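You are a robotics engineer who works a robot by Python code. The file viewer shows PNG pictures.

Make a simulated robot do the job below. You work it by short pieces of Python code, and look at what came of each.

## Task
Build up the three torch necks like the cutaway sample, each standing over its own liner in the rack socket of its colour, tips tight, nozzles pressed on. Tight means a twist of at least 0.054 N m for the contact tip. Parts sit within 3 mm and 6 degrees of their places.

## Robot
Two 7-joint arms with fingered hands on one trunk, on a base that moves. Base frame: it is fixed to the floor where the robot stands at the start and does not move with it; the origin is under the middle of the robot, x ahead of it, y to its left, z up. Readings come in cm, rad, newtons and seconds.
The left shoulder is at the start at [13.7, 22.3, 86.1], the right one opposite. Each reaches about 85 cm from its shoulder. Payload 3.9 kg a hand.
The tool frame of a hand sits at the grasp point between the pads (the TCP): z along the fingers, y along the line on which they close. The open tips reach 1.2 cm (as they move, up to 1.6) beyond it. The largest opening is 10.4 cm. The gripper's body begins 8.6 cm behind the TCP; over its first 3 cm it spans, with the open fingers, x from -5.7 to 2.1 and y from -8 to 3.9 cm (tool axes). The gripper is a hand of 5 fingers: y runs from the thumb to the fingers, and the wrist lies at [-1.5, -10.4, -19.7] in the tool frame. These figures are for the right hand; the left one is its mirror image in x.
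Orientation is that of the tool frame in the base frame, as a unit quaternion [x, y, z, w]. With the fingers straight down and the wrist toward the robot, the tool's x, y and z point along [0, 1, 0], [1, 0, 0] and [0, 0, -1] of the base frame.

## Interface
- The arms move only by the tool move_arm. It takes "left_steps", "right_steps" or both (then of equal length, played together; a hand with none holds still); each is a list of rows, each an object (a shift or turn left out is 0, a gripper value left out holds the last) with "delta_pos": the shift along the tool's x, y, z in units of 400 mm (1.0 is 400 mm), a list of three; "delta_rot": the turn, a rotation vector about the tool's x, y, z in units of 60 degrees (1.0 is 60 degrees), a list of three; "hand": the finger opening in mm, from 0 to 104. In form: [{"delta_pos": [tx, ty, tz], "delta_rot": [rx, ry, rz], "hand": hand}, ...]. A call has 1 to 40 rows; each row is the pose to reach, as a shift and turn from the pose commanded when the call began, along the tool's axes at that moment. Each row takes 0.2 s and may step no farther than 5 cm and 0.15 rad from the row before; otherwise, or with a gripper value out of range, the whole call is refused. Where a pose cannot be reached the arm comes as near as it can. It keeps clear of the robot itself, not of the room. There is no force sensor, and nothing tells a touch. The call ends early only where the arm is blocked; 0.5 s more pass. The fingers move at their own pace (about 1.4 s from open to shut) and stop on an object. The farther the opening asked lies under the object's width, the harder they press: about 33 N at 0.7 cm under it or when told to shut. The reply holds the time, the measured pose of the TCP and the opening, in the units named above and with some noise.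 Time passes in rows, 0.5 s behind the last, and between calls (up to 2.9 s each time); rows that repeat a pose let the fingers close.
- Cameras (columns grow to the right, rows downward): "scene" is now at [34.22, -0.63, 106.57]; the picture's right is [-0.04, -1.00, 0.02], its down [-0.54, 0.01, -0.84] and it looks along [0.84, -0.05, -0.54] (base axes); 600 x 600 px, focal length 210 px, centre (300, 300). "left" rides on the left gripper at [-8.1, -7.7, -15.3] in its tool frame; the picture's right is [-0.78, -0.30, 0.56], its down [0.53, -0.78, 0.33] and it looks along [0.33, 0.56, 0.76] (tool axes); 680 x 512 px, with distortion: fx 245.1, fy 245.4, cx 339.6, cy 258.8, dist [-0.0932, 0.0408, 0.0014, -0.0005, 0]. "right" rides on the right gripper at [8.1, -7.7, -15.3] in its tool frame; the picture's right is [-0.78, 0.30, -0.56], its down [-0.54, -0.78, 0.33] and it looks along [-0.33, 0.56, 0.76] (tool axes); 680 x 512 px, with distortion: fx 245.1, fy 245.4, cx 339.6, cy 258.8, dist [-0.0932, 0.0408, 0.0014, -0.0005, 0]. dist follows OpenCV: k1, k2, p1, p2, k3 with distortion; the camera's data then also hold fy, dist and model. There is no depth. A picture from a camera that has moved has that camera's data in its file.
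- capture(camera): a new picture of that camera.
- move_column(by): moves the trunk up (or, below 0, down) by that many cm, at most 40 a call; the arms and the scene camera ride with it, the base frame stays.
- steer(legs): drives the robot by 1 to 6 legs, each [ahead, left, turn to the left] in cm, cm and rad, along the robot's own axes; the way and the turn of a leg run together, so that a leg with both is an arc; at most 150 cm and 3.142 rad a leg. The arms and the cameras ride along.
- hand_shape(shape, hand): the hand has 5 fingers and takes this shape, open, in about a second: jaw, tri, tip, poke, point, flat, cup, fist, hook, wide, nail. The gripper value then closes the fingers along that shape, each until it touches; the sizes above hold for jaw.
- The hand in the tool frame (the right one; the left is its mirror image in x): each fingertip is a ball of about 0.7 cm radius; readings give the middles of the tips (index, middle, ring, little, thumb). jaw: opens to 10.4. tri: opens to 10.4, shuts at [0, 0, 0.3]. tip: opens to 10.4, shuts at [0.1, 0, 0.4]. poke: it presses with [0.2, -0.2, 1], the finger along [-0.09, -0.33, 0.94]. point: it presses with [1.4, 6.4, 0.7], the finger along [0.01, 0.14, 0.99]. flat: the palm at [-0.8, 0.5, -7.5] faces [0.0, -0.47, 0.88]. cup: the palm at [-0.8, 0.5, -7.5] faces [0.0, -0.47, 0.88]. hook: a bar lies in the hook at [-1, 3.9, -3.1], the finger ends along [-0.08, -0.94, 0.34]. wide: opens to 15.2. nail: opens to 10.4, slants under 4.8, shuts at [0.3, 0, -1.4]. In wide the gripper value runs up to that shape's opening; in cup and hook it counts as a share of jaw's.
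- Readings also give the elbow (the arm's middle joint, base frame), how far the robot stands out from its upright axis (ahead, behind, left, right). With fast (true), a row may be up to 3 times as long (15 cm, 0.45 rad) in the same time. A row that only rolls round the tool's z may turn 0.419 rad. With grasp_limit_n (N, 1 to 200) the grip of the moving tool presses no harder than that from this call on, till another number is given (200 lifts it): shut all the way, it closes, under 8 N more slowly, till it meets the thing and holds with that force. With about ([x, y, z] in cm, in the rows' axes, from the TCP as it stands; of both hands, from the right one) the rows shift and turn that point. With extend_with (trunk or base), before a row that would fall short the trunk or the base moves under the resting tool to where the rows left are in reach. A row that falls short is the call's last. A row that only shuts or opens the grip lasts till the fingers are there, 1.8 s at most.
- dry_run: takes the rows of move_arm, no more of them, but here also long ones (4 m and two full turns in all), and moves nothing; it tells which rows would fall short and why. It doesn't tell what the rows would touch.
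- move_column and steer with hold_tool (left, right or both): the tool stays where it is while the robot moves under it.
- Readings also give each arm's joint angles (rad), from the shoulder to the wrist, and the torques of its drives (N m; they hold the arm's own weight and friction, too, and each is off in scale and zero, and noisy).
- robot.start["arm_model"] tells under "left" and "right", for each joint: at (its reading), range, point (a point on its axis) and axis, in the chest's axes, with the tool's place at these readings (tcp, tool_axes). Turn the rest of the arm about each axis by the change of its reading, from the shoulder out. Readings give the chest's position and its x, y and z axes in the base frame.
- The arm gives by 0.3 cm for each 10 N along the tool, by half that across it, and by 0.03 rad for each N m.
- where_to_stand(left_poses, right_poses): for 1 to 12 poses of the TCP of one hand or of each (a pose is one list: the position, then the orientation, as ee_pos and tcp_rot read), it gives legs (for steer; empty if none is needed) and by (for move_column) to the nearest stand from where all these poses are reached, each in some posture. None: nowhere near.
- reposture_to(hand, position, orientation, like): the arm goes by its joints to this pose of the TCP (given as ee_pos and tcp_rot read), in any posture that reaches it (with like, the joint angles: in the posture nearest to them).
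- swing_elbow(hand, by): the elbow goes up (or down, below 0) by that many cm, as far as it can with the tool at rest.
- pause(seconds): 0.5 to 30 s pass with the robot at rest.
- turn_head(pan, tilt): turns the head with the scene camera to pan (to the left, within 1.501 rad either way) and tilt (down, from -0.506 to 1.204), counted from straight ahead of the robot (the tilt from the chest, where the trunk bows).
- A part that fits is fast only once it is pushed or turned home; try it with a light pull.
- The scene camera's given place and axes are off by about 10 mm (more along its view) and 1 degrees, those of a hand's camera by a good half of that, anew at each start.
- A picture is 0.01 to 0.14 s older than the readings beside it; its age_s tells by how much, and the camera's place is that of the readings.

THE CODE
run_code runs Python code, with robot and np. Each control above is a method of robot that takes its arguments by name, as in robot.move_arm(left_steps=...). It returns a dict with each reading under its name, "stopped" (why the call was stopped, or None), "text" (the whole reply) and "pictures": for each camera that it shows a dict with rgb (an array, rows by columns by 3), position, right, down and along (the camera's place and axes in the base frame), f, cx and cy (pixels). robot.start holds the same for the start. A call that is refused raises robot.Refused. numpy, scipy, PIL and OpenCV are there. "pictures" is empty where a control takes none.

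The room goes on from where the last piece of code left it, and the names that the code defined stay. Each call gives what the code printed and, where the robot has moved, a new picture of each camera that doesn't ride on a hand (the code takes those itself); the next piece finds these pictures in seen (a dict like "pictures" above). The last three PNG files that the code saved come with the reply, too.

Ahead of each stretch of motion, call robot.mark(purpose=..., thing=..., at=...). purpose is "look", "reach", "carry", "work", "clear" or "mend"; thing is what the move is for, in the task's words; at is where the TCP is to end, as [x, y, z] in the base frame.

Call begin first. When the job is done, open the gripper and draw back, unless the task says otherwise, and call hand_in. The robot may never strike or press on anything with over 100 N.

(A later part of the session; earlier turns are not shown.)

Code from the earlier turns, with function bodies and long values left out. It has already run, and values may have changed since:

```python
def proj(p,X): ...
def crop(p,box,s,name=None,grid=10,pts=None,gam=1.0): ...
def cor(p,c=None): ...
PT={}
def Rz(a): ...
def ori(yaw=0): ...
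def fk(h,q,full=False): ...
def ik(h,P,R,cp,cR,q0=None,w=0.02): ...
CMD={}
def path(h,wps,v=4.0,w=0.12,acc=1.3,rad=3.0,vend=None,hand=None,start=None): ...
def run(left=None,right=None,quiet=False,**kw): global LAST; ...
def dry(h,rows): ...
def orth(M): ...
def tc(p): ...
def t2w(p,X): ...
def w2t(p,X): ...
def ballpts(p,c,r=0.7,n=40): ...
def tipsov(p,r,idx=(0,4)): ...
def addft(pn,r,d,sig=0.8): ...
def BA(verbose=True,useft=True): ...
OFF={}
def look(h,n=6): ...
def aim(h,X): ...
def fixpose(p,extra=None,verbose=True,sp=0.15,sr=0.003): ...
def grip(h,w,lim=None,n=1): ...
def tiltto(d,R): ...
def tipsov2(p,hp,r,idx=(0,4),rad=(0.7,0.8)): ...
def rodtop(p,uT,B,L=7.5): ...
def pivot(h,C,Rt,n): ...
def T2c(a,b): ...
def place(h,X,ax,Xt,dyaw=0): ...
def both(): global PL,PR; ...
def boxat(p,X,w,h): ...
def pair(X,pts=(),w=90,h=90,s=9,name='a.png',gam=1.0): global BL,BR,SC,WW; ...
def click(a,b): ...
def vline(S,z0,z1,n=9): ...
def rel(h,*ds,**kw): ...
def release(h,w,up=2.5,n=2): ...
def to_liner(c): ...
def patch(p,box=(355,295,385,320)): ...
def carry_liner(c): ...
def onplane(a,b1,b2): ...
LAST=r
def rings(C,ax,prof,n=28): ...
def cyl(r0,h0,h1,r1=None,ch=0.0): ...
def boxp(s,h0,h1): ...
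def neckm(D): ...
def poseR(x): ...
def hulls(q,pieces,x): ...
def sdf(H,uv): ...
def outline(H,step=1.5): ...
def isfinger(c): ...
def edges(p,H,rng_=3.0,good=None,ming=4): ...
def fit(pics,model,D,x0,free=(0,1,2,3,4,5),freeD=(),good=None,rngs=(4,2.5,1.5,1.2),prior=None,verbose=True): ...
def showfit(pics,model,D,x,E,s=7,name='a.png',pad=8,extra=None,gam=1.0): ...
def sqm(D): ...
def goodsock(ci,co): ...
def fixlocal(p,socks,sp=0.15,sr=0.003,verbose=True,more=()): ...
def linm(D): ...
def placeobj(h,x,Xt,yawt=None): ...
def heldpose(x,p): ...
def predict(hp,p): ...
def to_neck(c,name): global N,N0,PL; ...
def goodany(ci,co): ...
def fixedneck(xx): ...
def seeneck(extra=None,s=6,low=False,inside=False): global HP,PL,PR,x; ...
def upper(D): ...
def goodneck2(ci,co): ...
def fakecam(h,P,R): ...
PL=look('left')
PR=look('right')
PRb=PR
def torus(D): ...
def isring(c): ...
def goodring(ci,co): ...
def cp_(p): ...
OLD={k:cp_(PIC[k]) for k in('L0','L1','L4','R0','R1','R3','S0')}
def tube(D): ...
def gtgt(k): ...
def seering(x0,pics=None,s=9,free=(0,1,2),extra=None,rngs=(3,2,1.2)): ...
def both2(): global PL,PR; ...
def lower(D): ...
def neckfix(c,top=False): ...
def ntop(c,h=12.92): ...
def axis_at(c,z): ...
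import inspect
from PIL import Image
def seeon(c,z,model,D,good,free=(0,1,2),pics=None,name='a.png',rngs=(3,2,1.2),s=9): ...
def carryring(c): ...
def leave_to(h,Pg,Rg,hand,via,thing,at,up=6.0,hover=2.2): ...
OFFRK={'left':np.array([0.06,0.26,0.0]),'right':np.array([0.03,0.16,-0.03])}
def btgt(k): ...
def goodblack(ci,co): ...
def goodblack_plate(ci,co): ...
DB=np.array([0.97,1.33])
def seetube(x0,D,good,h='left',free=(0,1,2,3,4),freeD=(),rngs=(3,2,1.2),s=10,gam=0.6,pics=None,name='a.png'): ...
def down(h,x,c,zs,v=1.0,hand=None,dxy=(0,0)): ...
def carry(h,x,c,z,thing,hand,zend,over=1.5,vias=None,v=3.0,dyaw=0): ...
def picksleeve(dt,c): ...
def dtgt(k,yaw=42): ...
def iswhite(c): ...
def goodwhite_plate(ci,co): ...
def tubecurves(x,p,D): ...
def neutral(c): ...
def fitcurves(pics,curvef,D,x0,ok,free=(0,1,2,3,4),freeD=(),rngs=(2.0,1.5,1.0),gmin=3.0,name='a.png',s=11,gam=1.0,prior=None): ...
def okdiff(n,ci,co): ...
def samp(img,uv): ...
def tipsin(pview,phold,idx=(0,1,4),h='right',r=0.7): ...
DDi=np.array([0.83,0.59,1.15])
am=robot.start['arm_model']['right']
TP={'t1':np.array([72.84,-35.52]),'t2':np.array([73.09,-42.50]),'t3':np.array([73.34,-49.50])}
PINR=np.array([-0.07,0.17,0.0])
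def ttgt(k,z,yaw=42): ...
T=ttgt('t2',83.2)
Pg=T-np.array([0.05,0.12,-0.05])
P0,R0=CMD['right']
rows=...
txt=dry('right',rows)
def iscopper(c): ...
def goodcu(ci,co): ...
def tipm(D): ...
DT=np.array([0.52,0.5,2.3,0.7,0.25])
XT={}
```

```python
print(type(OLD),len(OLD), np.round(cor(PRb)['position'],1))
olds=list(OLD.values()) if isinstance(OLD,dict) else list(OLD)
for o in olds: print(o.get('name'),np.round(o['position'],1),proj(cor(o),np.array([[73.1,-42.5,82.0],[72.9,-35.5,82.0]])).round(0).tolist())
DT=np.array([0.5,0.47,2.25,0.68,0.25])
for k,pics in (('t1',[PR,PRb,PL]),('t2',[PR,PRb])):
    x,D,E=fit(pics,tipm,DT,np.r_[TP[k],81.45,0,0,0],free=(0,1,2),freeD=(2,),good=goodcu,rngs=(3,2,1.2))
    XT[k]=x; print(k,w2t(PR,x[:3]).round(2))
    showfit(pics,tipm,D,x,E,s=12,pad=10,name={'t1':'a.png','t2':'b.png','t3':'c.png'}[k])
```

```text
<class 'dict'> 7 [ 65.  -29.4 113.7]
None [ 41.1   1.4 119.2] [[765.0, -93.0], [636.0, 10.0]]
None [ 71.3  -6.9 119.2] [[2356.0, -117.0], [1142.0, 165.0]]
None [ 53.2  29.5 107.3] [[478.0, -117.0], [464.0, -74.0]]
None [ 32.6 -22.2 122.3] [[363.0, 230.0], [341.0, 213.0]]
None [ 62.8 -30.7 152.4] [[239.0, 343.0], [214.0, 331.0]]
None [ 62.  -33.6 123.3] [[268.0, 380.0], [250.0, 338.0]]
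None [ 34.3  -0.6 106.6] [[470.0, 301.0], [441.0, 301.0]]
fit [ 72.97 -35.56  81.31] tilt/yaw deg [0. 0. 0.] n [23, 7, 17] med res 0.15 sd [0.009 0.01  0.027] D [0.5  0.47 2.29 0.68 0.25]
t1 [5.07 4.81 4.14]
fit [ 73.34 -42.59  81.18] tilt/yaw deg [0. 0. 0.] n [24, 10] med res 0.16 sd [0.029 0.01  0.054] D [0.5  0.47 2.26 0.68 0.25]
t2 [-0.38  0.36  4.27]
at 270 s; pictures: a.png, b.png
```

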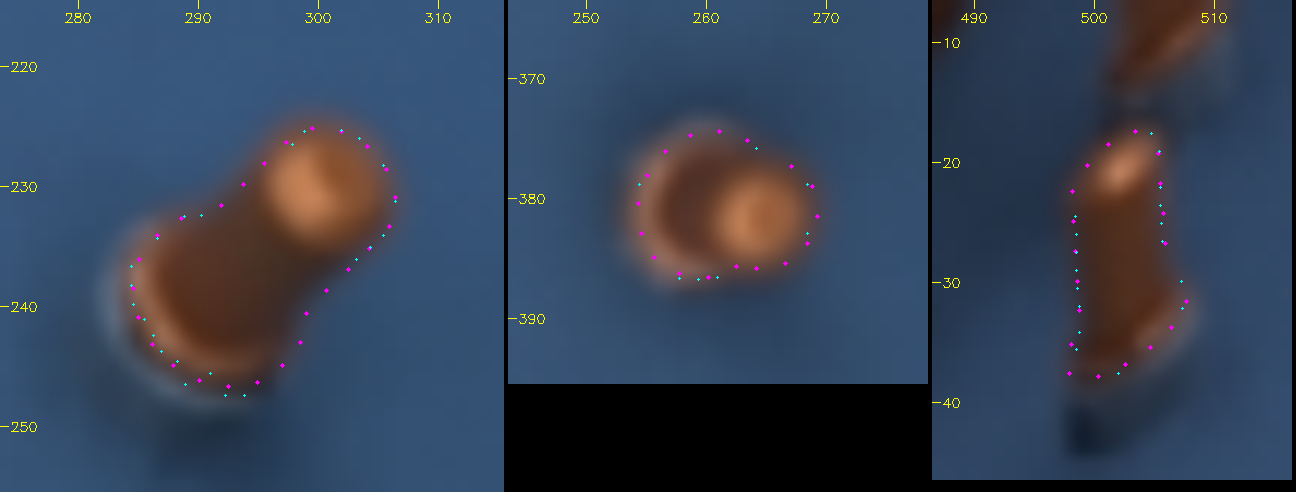

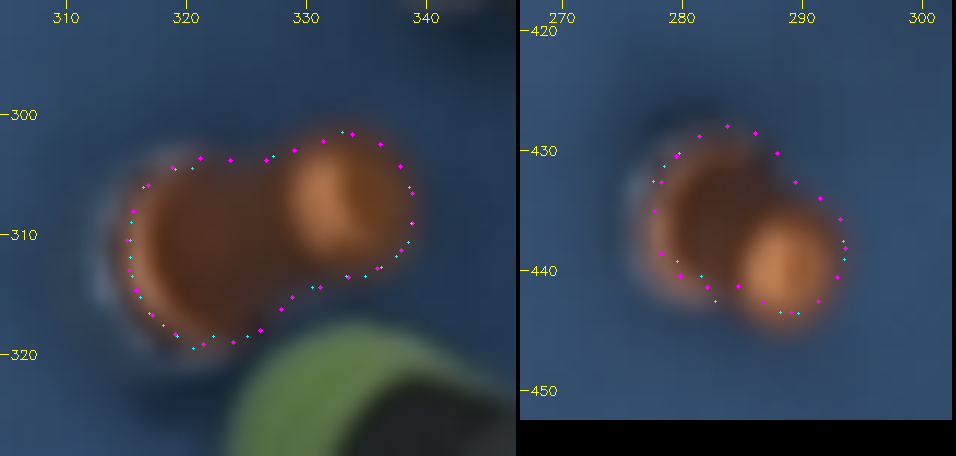

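```python
P0,R0=CMD['right']
d=R0@np.array([-0.25,0.11,0])
run(right=path('right',[(P0+d+(0,0,-0.8),R0),(P0+d+(0,0,-2.2),R0)],v=1.0,acc=0.6,rad=0.5,hand=22))
both2()
x,D,E=fit([PR],tipm,DT,np.r_[73.26,-42.58,81.3,0,0,0],free=(0,1),good=goodcu,rngs=(3,2,1.2))
print(w2t(PR,x[:3]).round(2)); showfit([PR],tipm,D,x,E,s=12,pad=20,name='b.png')
```

```text
right t 270.7 pos [ 73.04 -42.83  83.18] err [-0.08 -0.04 -0.07] rot err [0.003 0.001 0.004] w 2.16 q [0.511, 1.22, -0.838, 1.721, 1.497, -0.721, -0.473] tq [8.91, 10.41, 6.74, 3.41, 0.03, 0.75, -0.06]
L185 TCPc [78.59 17.72 96.11] off [0.09 0.22 0.11] rot [ 0.19  0.06 -0.01]
R186 TCPc [ 73.23 -42.59  83.18] off [ 0.11  0.21 -0.07] rot [0.13 0.08 0.3 ]
  local left [78.35 17.88 96.19] off [-0.15  0.38  0.19] sd [0.03 0.02 0.04] ['mFL', 'lFR', 'lFL'] [51, 62, 66, 52] med 0.19
  local right [ 73.14 -42.59  83.19] off [ 0.02  0.2  -0.06] sd [0.02 0.02 0.04] ['mFR', 'mNR', 'rNL'] [93, 0, 54] med 0.25
fit [ 73.26 -42.6   81.3 ] tilt/yaw deg [0. 0. 0.] n [23] med res 0.23 sd [0.011 0.01 ] 
[-0.1   0.09  1.89]
at 271 s; pictures: scene, b.png
```

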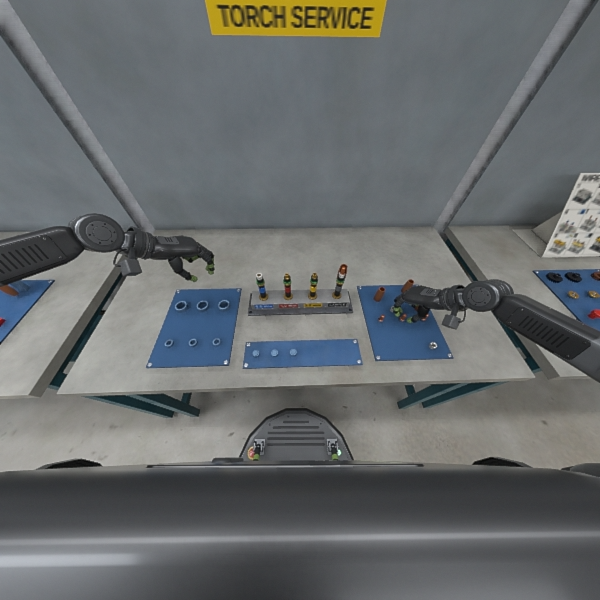

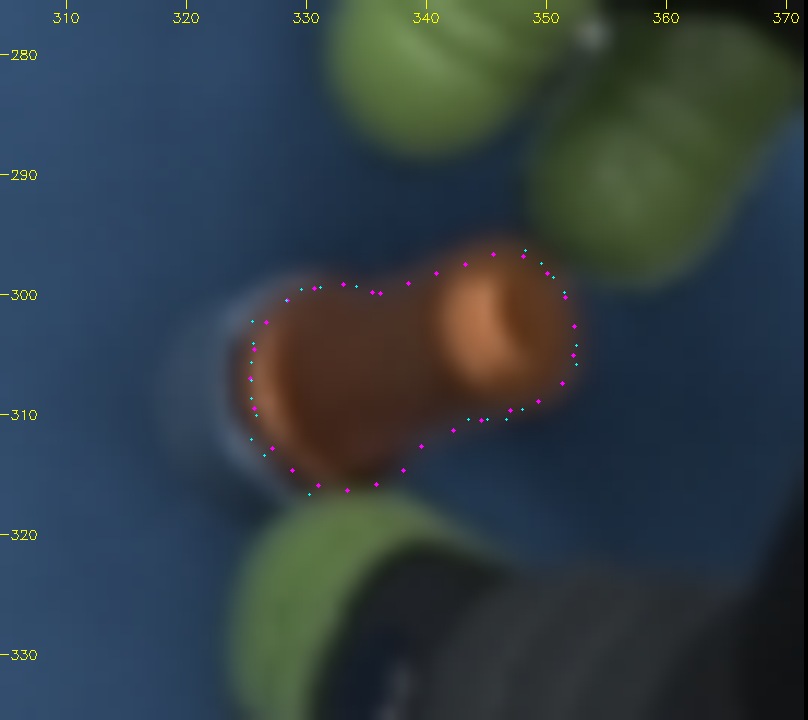

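```python
grip('right',2,5)
S=PT['sB']; robot.mark(purpose='carry',thing='copper contact tip',at=[float(S[0]),float(S[1]),96.9])
run(right=rel('right',(0,0,2.2),v=0.7,hand=2))
both2()
print(LAST['right_fingertips'])
crop(PR,(305,270,375,340),14,'a.png',pts=None,gam=0.8)
Image.fromarray(crop(PL,(470,0,530,50),14,None)).save('b.png')
```

```text
right t 272.0 pos [ 73.03 -42.88  83.19] err [-0.09 -0.09 -0.06] rot err [0.003 0.001 0.004] w 0.21 q [0.511, 1.222, -0.838, 1.723, 1.497, -0.721, -0.473] tq [9.1, 10.06, 6.83, 3.54, 0.22, 0.78, -0.07]
  tips [0.9, 1.13, 0.33] [-0.87, 0.69, 0.46] [-0.04, -0.67, 0.31]
right t 273.5 pos [ 73.15 -42.91  85.5 ] err [ 0.03 -0.12  0.05] rot err [0.003 0.001 0.004] w 0.08 q [0.532, 1.251, -0.819, 1.761, 1.51, -0.756, -0.445] tq [9.65, 9.98, 7.07, 3.0, 0.21, 0.6, -0.1]
L187 TCPc [78.59 17.72 96.1 ] off [0.09 0.22 0.1 ] rot [ 0.2   0.07 -0.01]
R188 TCPc [ 73.15 -42.64  85.5 ] off [0.03 0.15 0.05] rot [0.17 0.15 0.25]
  local left [78.35 17.88 96.18] off [-0.15  0.38  0.18] sd [0.03 0.02 0.04] ['mFL', 'lFR', 'lFL'] [51, 62, 67, 57] med 0.17
  local right [ 73.13 -42.7   85.47] off [0.02 0.09 0.02] sd [0.02 0.02 0.04] ['mFR', 'mNR', 'rNL'] [78, 17, 66] med 0.19
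[[0.92, 0.92, 0.39], [-0.87, 0.69, 0.46], [-2.5, -0.6, -6.44], [-3.69, -0.65, -6.85], [-0.04, -0.67, 0.31]]
at 274 s; pictures: scene, a.png, b.png
```

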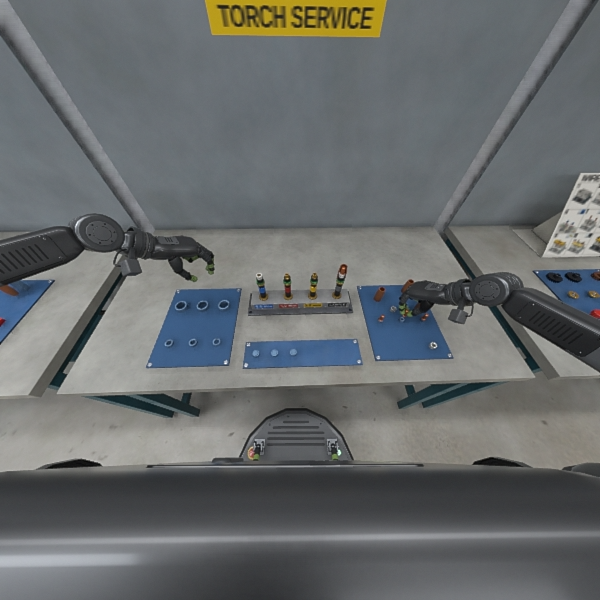

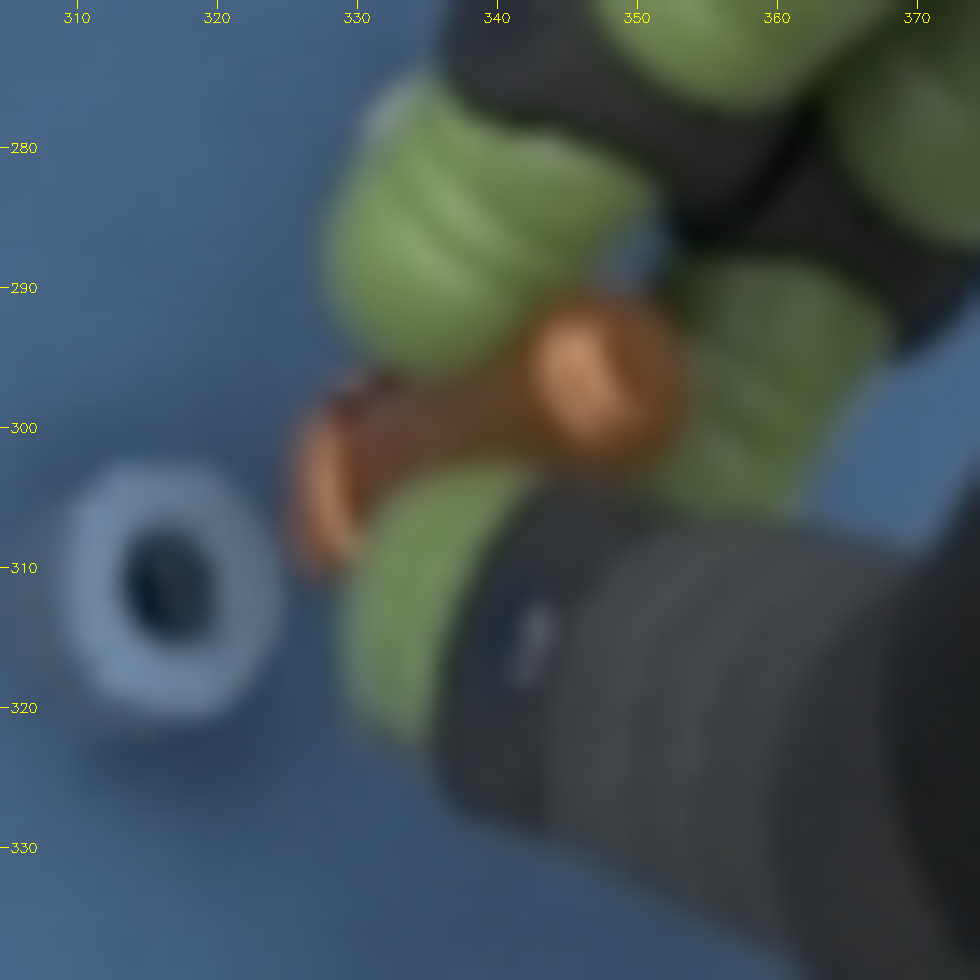

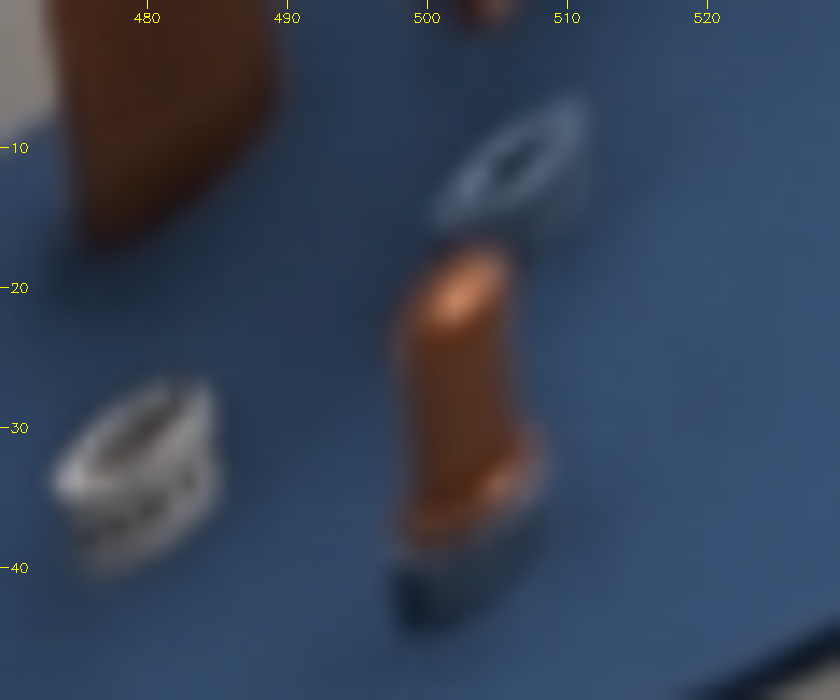

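```python
P,R=tc(PR)
x=np.r_[P+R@np.array([-0.05,0.42,1.9]),0,0,0]
hp=heldpose(x,PR)
OFFRK['right']=np.array([-0.02,0.13,-0.06])
rows=carry('right',x,'B',96.1,'copper contact tip',2,96.7,v=4.0,over=1.2,vias=lambda P0,R0,Pt,Rt:[(P0+(-0.3,2,6),R0),(Pt+(-7.5,-14,1.5),Rt),(Pt+(-3,-2,1.5),Rt)])
txt=dry('right',rows); print(txt[:50])
if 'every row' in txt:
    run(right=rows)
    both2()
    pair(predict(hp,PR)[:3]+(0,0,0.3),w=60,h=60,s=12,gam=0.8)
```

```text
[[73.1, -42.6, 85.9], [73.0, -42.2, 87.1], [72.9, -41.6, 89.0], [72.8, -40.5, 91.2], [72.7, -37.5, 92.4], [72.5, -33.8, 93.4], [72.4, -30.1, 94.5], [72.3, -26.5, 95.5], [72.1, -22.8, 96.5], [72.0, -19.2, 97.6], [71.8, -15.5, 98.6], [71.9, -11.9, 99.5], [73.1, -8.3, 99.6], [74.4, -4.8, 99.6], [75.6, -1.6, 99.6], [77.1, 0.5, 99.5], [78.6, 1.5, 99.1], [79.1, 1.8, 98.5], [79.2, 1.9, 98.1]]
every row is in reach
right fingertips at the last
right t 278.3 pos [79.12  1.88 98.06] err [-0.07 -0.03 -0.  ] rot err [0.003 0.001 0.004] w 0.0 q [1.126, 0.12, -1.093, 1.569, 0.773, -1.367, 0.482] tq [16.31, -1.62, 6.26, 4.72, -0.44, 0.65, -0.04]
L189 TCPc [78.53 17.91 95.99] off [ 0.03  0.41 -0.01] rot [0.19 0.17 0.05]
R190 TCPc [79.27  1.89 97.98] off [ 0.09 -0.01 -0.08] rot [0.02 0.08 0.08]
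  local left [78.42 18.02 96.14] off [-0.08  0.52  0.14] sd [0.03 0.02 0.04] ['mFL', 'lFR', 'lFL'] [50, 61, 56, 55] med 0.19
  local right [79.16  1.99 98.  ] off [-0.03  0.08 -0.06] sd [0.03 0.02 0.03] ['mFL', 'lFR'] [10, 50, 58, 62] med 0.17
at 278 s; pictures: scene, a.png
```

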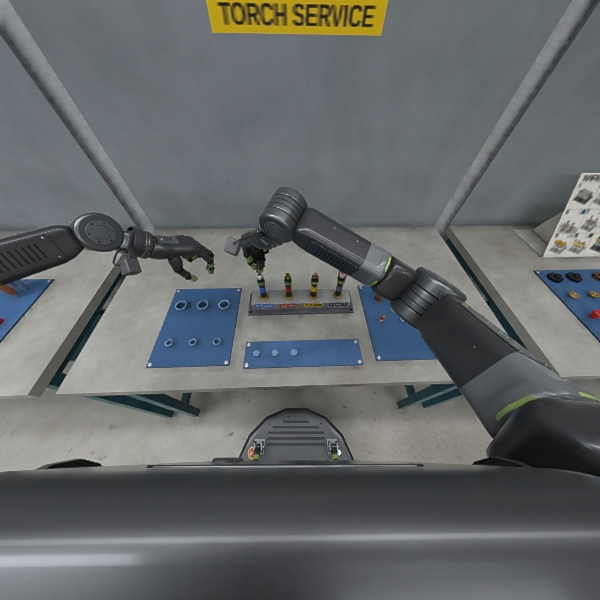

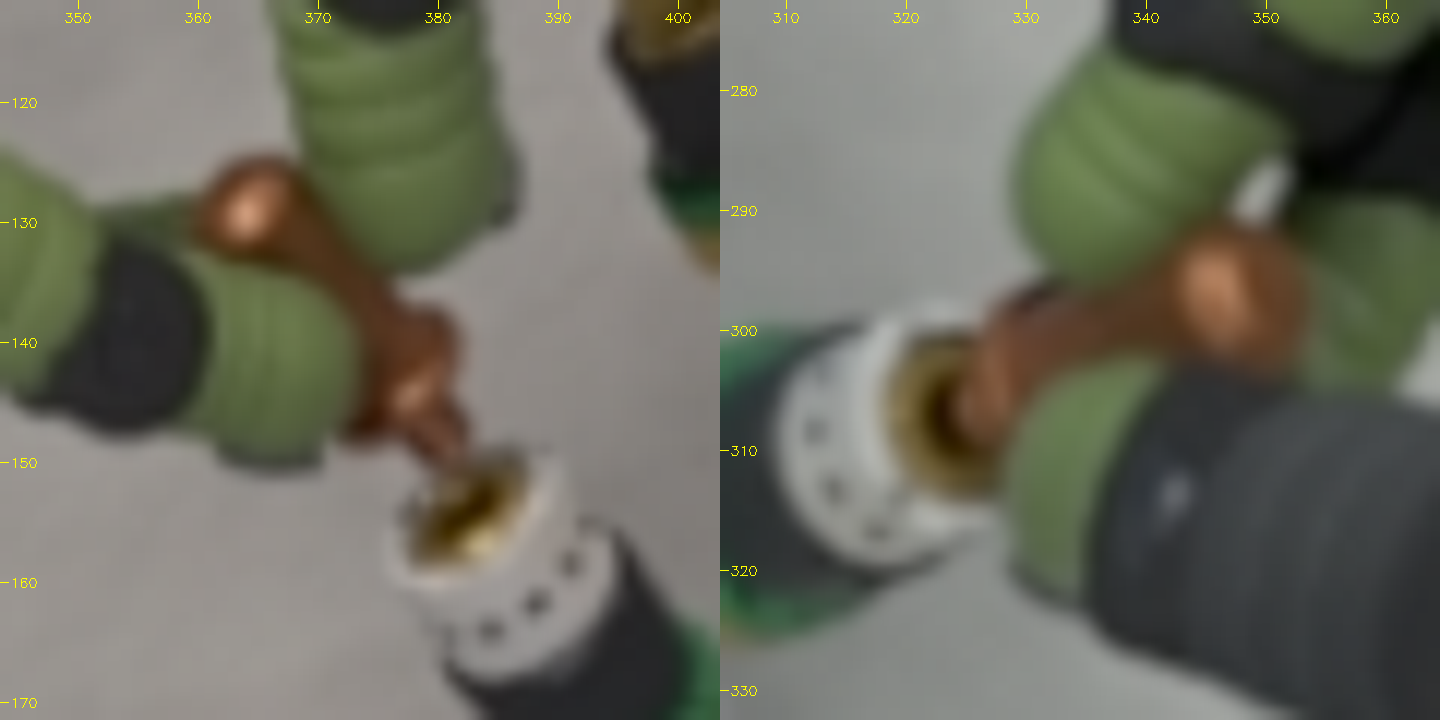

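```python
def tipm(D):
    rb,rt,H,rf,hf,rs,Ls=D
    return [cyl(rb,hf,H,r1=rt,ch=0.2),cyl(rf,0,hf,ch=0.04),cyl(rs,-Ls,0,ch=0.06)]
def iscopper(c): return (c[...,0]>1.28*c[...,1])&(c[...,0]>1.4*c[...,2])&(c[...,0]>24)
def goodcu(ci,co): return bool(iscopper(ci)) and not bool(iscopper(co)) and not bool(isfinger(co)) and co.mean()>50 and co[0]<1.25*co[2]
def goodcu2(ci,co): return bool(iscopper(ci)) and not bool(iscopper(co))
DT=np.array([0.53,0.51,2.35,0.7,0.25,0.3,0.8])
x0=predict(hp,PR)
x,D,E=fit([PL,PR],tipm,DT,x0,free=(0,1,2,3,4),freeD=(),good=goodcu,rngs=(3,2,1.5))
x,D,E=fit([PL,PR],tipm,DT,x,free=(0,1,2,3,4),freeD=(2,5,6),good=goodcu,rngs=(1.5,1.2))
print(w2t(PR,x[:3]).round(2)); showfit([PL,PR],tipm,D,x,E,s=14,pad=12,gam=0.8)
xd,_=fitcurves([PL,PR],tubecurves,DDi,np.r_[PT['sB'][:2],93.45,0,0,0],okdiff,free=(0,1,2),rngs=(1.5,1.0,1.0),name='b.png')
```

```text
fit [79.42  2.2  96.13] tilt/yaw deg [-5.36  1.84 -0.07] n [19, 5] med res 0.14 sd [0.018 0.014 0.026 0.023 0.024] 
fit [79.41  2.21 96.08] tilt/yaw deg [-3.87  3.65 -0.07] n [13, 7] med res 0.1 sd [0.018 0.014 0.028 0.022 0.035] D [0.53 0.51 2.37 0.7  0.25 0.29 0.73]
[-0.02  0.33  1.91]
fit [79.5   2.24 93.48] tilt [0. 0.] D [0.83 0.59 1.15] n [43, 58] med 0.24 sd [0.013 0.008 0.018]
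at 278 s; pictures: a.png, b.png
```

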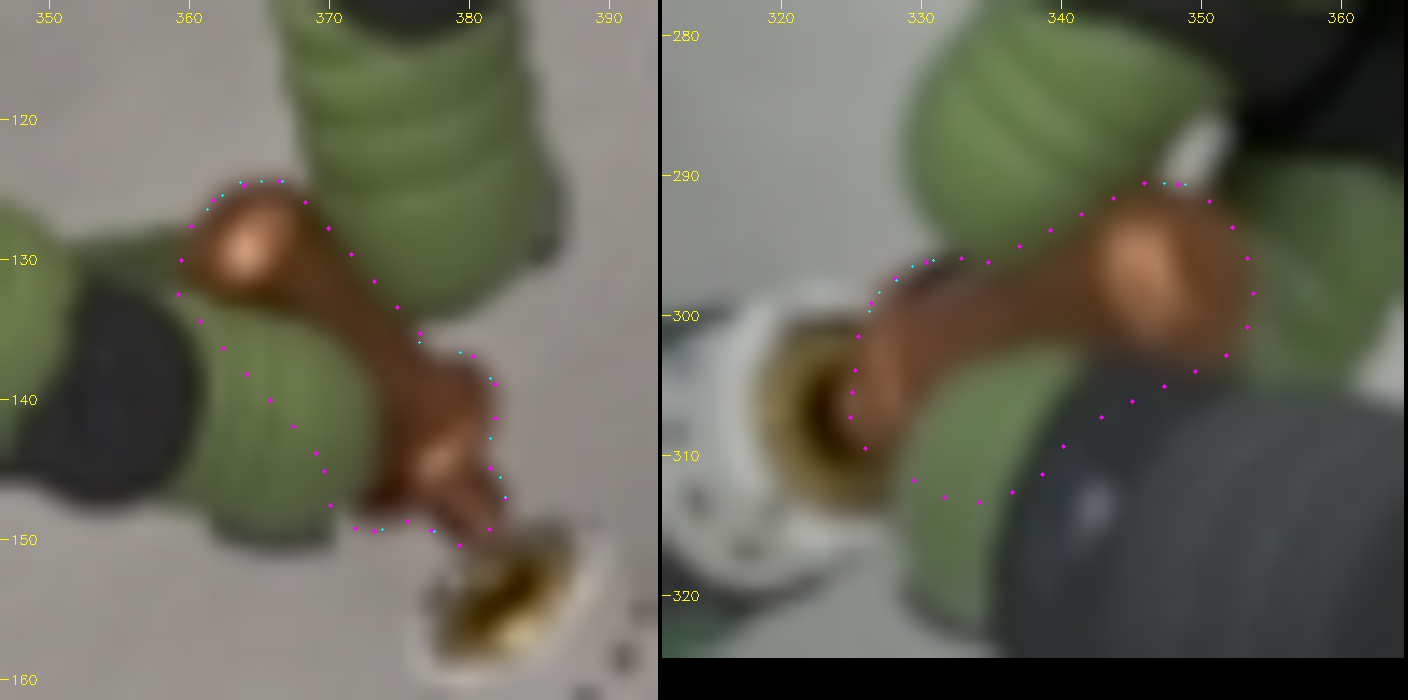

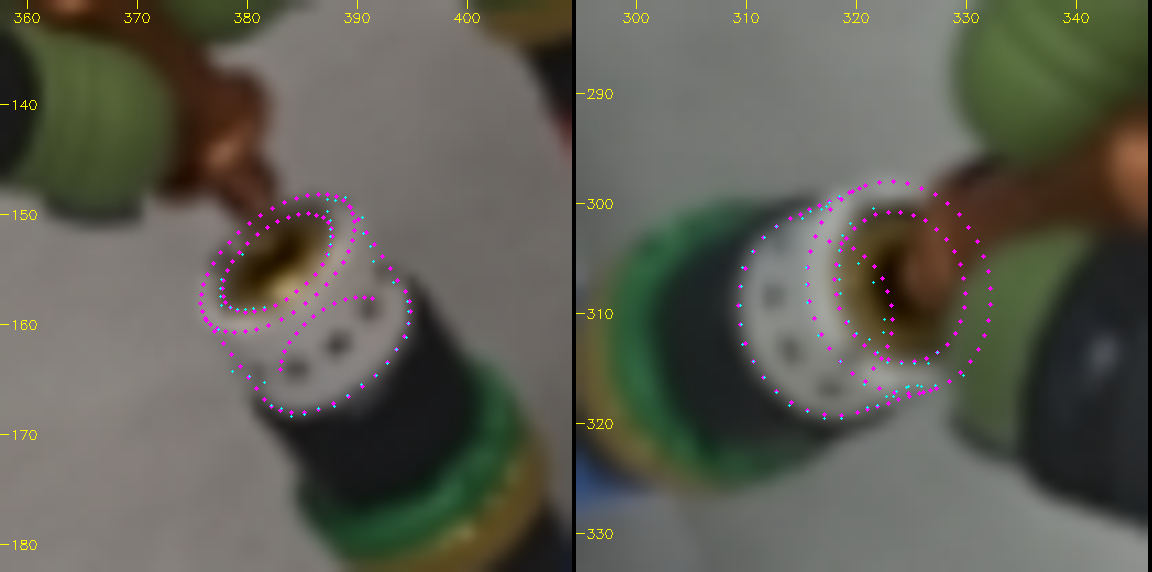

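```python
DT=np.array([0.53,0.51,2.37,0.7,0.25,0.29,0.77])
x[3:5]=np.radians([-4.2,3.0])
hp=heldpose(x,PR)
A=np.array([79.50,2.245,0])
wps=[placeobj('right',x,A+(0,0,z),x[5]) for z in (95.85,95.2)]
rows=path('right',wps,v=0.35,w=0.04,acc=0.3,rad=0.15,hand=2)
print(np.array([r[0] for r in rows]).round(2).tolist())
run(right=rows)
both2()
def seetip(x0,free=(0,1,2,3,4),name='a.png',rngs=(2.5,1.5,1.2),good=goodcu):
    x,D,E=fit([PL,PR],tipm,DT,x0,free=free,good=good,rngs=rngs)
    print('  flange in tool',w2t(PR,x[:3]).round(2)); showfit([PL,PR],tipm,D,x,E,s=13,pad=14,gam=0.8,name=name); return x
x=seetip(predict(hp,PR),free=(0,1,2))
pair(x[:3]+(0,0,0.3),w=60,h=60,s=12,gam=0.8,name='b.png')
```

```text
[[79.18, 1.88, 97.99], [79.18, 1.84, 97.87], [79.17, 1.81, 97.69], [79.17, 1.81, 97.34], [79.17, 1.81, 97.14]]
right t 279.8 pos [79.17  1.69 97.19] err [-0.   -0.12  0.05] rot err [0.    0.002 0.005] w 0.0 q [1.065, 0.166, -1.089, 1.634, 0.712, -1.279, 0.499] tq [15.94, -2.62, 5.91, 4.64, -0.42, 0.82, -0.04]
L191 TCPc [78.53 17.91 95.99] off [ 0.03  0.41 -0.01] rot [0.19 0.17 0.05]
R192 TCPc [79.24  1.9  97.24] off [0.06 0.09 0.1 ] rot [-0.11  0.18  0.22]
  local left [78.39 18.01 96.13] off [-0.11  0.51  0.13] sd [0.03 0.02 0.04] ['mFL', 'lFR', 'lFL'] [51, 62, 59, 58] med 0.19
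  local right [79.16  1.91 97.07] off [-0.01  0.11 -0.07] sd [0.03 0.02 0.02] ['mFL', 'lFR', 'lFL'] [48, 61, 79] med 0.18
fit [79.49  2.24 95.25] tilt/yaw deg [-0.18  0.13 -0.08] n [10, 6] med res 0.07 sd [0.016 0.012 0.016] 
  flange in tool [-0.02  0.31  1.86]
at 280 s; pictures: scene, a.png, b.png
```

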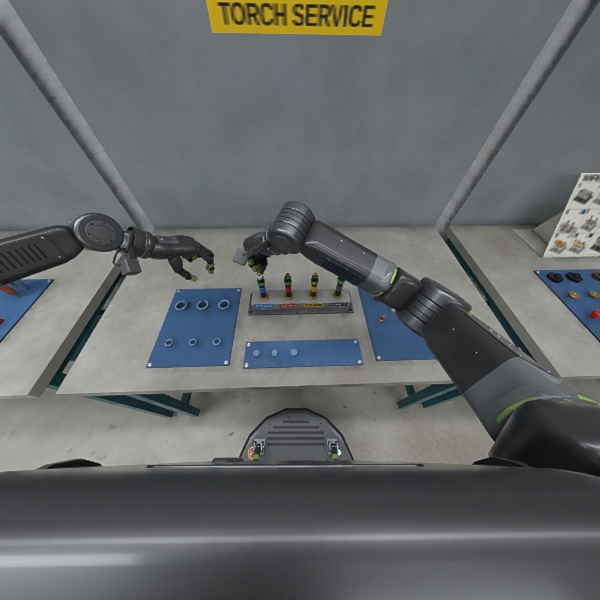

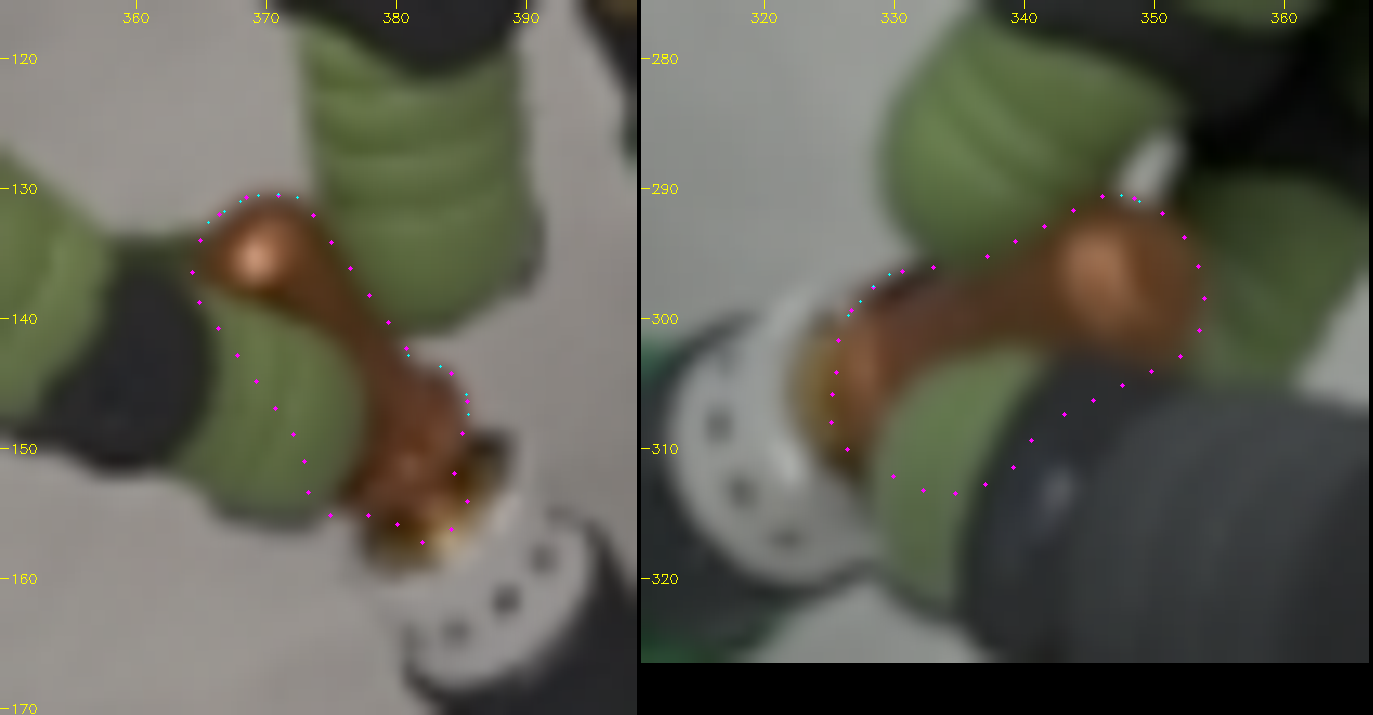

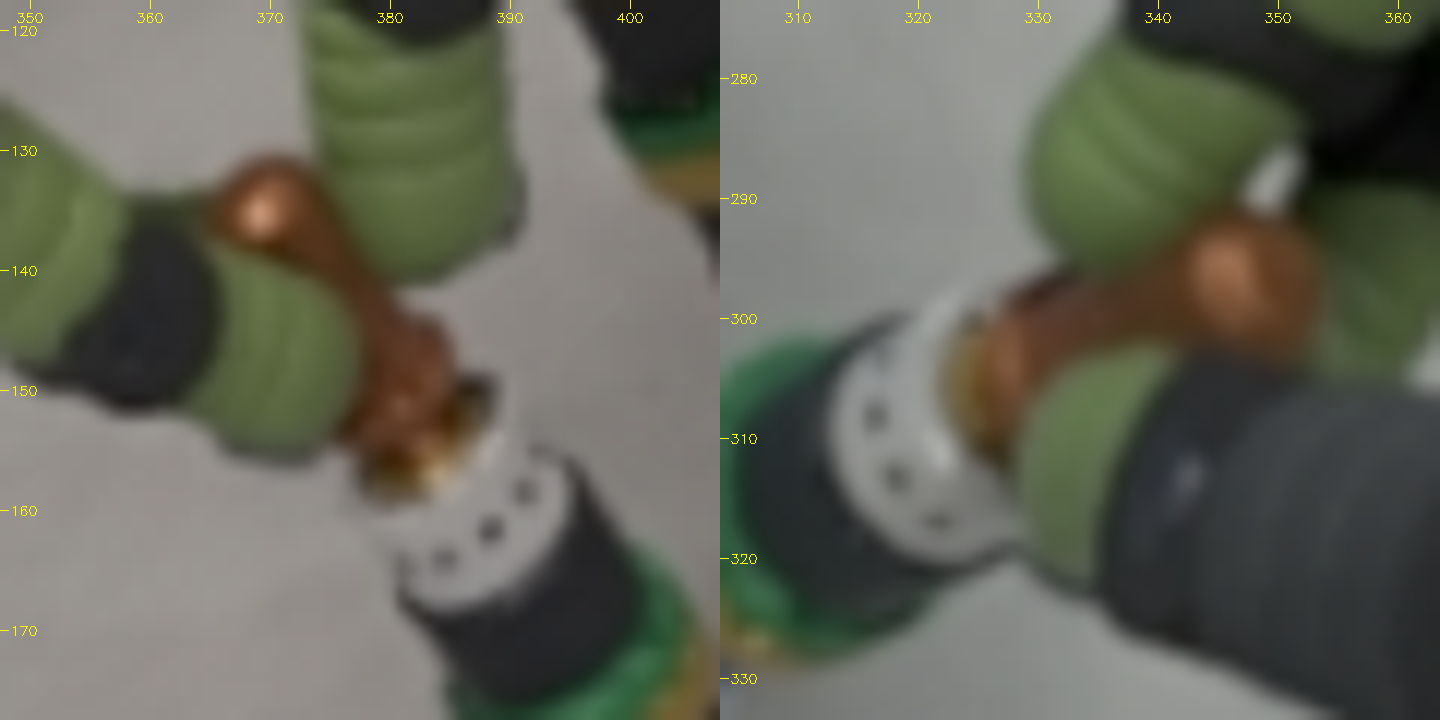

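```python
hp=heldpose(x,PR)
run(right=rel('right',(0,0,-0.45),v=0.25,acc=0.2,hand=2))
both2()
x=seetip(predict(hp,PR),free=(0,1,2))
xd,_=fitcurves([PL,PR],tubecurves,DDi,np.r_[PT['sB'][:2],93.45,0,0,0],okdiff,free=(0,1,2),rngs=(1.5,1.0,1.0),name='c.png')
pair(x[:3]+(0,0,0.3),w=60,h=60,s=12,gam=0.8,name='b.png')
```

```text
right t 280.6 pos [79.27  1.88 96.91] err [0.1  0.07 0.22] rot err [ 0.002 -0.001  0.003] w 0.0 q [1.072, 0.171, -1.103, 1.63, 0.716, -1.265, 0.508] tq [13.83, -1.68, 4.48, 3.43, -0.22, 0.37, -0.11]
L193 TCPc [78.51 17.92 96.02] off [0.01 0.42 0.02] rot [0.2  0.13 0.06]
R194 TCPc [79.22  1.9  96.95] off [0.04 0.09 0.26] rot [-0.09  0.04  0.19]
  local left [78.38 18.   96.18] off [-0.12  0.5   0.18] sd [0.03 0.02 0.04] ['mFL', 'lFR', 'lFL'] [53, 62, 58, 49] med 0.2
  local right [79.23  1.93 96.91] off [0.06 0.12 0.22] sd [0.03 0.02 0.03] ['mFL', 'lFR'] [55, 63, 61] med 0.2
fit [79.53  2.25 95.16] tilt/yaw deg [-0.06  0.07 -0.13] n [8, 5] med res 0.11 sd [0.022 0.013 0.019] 
  flange in tool [-0.01  0.28  1.78]
fit [79.51  2.28 93.46] tilt [0. 0.] D [0.83 0.59 1.15] n [38, 37] med 0.2 sd [0.012 0.011 0.017]
at 281 s; pictures: scene, a.png, c.png, b.png
```

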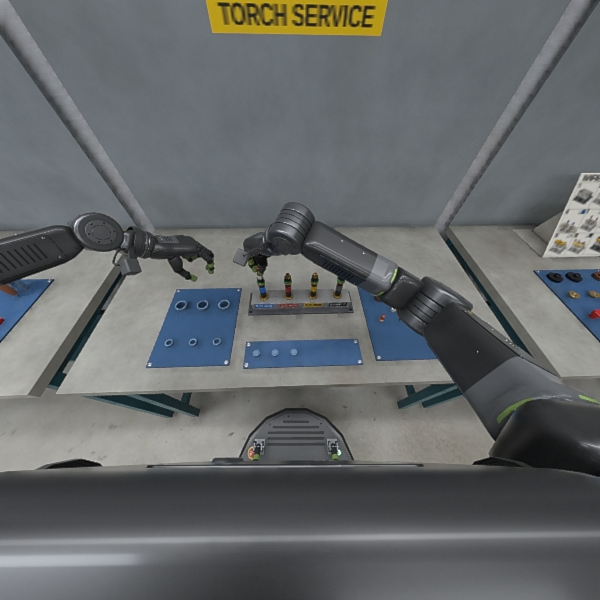

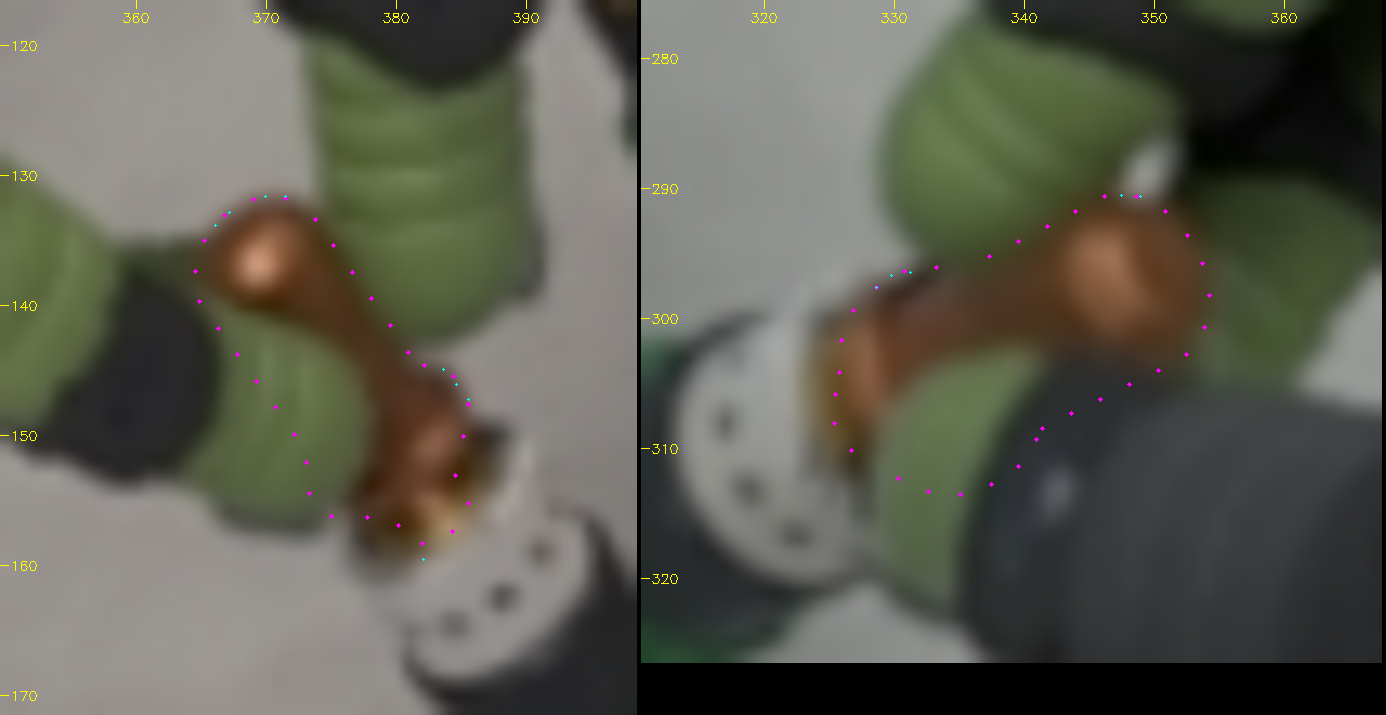

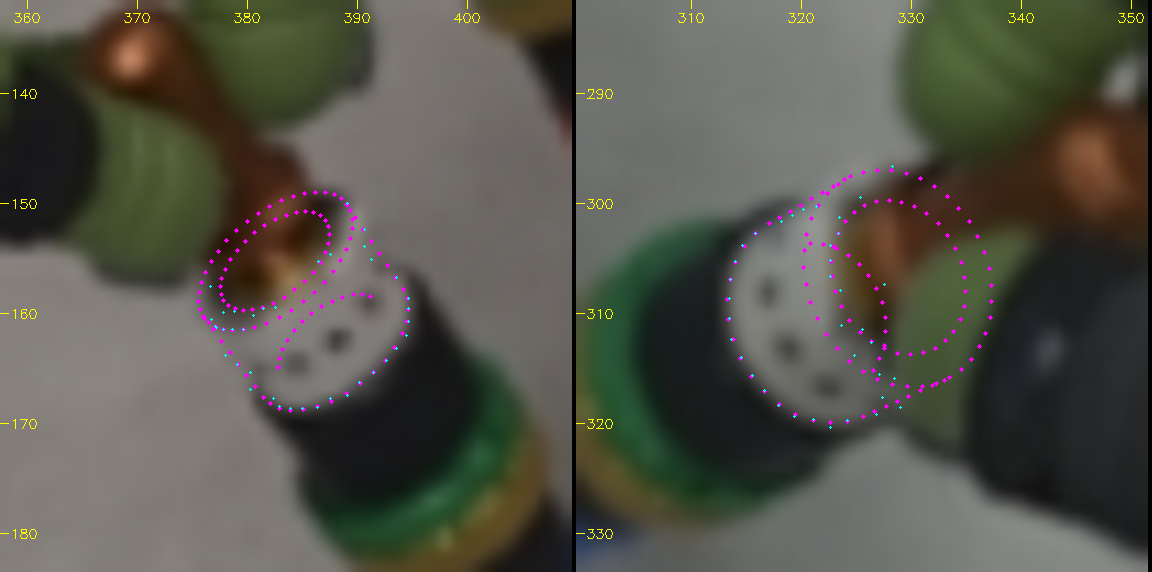

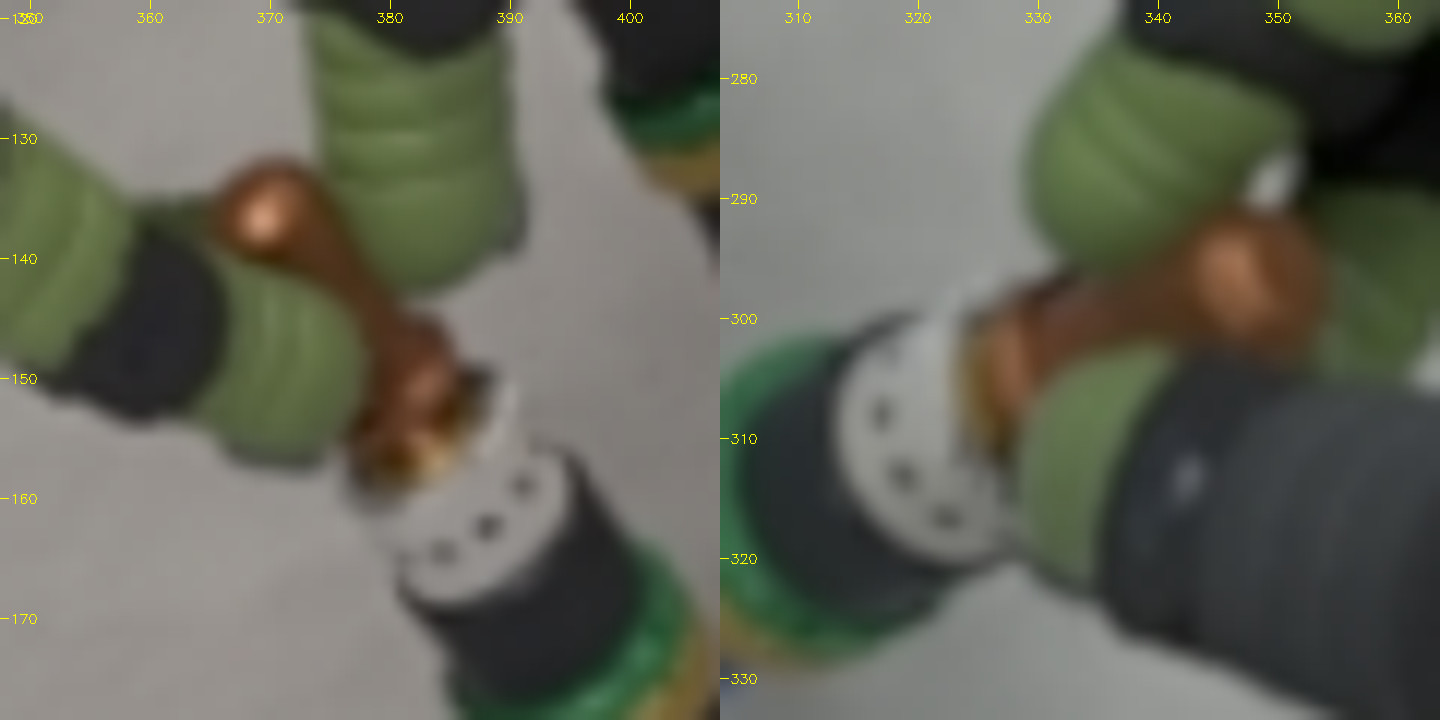

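```python
def twist(h,C,deg,dz=0,hand=None,w=0.135,dxy=(0,0),start=None):
    P0,R0=start or CMD[h][:2]; c=np.array([C[0]-OFF[h][0],C[1]-OFF[h][1],P0[2]])
    A=abs(np.radians(deg)); ramp=[0.35*w,0.7*w]
    n=max(int(np.ceil((A-2*sum(ramp))/w)),1); st=np.array(ramp+[w]*n+ramp[::-1]); s=np.cumsum(st)/st.sum()
    return [(c+Rz(deg*a)@(P0-c)+a*np.array([dxy[0],dxy[1],dz]),Rz(deg*a)@R0,hand) for a in s]
print(Rz(90).round(2))
robot.mark(purpose='work',thing='contact tip on the blue neck',at=[79.4,2.1,96.8])
AX=np.array([79.52,2.26])
rows=twist('right',AX,-60,dz=0.03,hand=2,w=0.1)
txt=dry('right',rows); print(txt[:50],len(rows))
if 'every row' in txt:
    run(right=rows)
    both2()
    x=seetip(np.r_[AX,95.1,0,0,0],free=(0,1,2))
    pair(x[:3]+(0,0,0.3),w=60,h=60,s=12,gam=0.8,name='b.png')
```

```text
[[ 0. -1.  0.]
 [ 1.  0.  0.]
 [ 0.  0.  1.]]
every row is in reach
right fingertips at the last 13
right t 283.4 pos [78.96  2.26 96.87] err [-0.07  0.04  0.15] rot err [ 0.001 -0.005 -0.003] w 0.0 q [1.199, -0.103, -1.323, 1.459, 0.384, -1.861, 1.588] tq [14.47, -2.79, 4.76, 2.8, -0.49, 0.01, -0.05]
L195 TCPc [78.51 17.91 96.  ] off [ 0.01  0.41 -0.  ] rot [0.19 0.15 0.04]
R196 TCPc [79.13  2.24 97.01] off [0.11 0.01 0.29] rot [-0.02 -0.31 -0.05]
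  local left [78.37 17.99 96.15] off [-0.13  0.49  0.15] sd [0.03 0.02 0.04] ['mFL', 'lFR', 'lFL'] [55, 62, 54, 51] med 0.16
  local right [79.07  2.41 96.84] off [0.04 0.19 0.12] sd [0.03 0.02 0.05] ['lFR', 'rNL'] [25, 57, 31, 7] med 0.21
fit [79.56  2.18 95.  ] tilt/yaw deg [0. 0. 0.] n [3, 7] med res 0.12 sd [0.07  0.089 0.115] 
  flange in tool [-0.1   0.37  1.88]
at 283 s; pictures: scene, a.png, b.png
```

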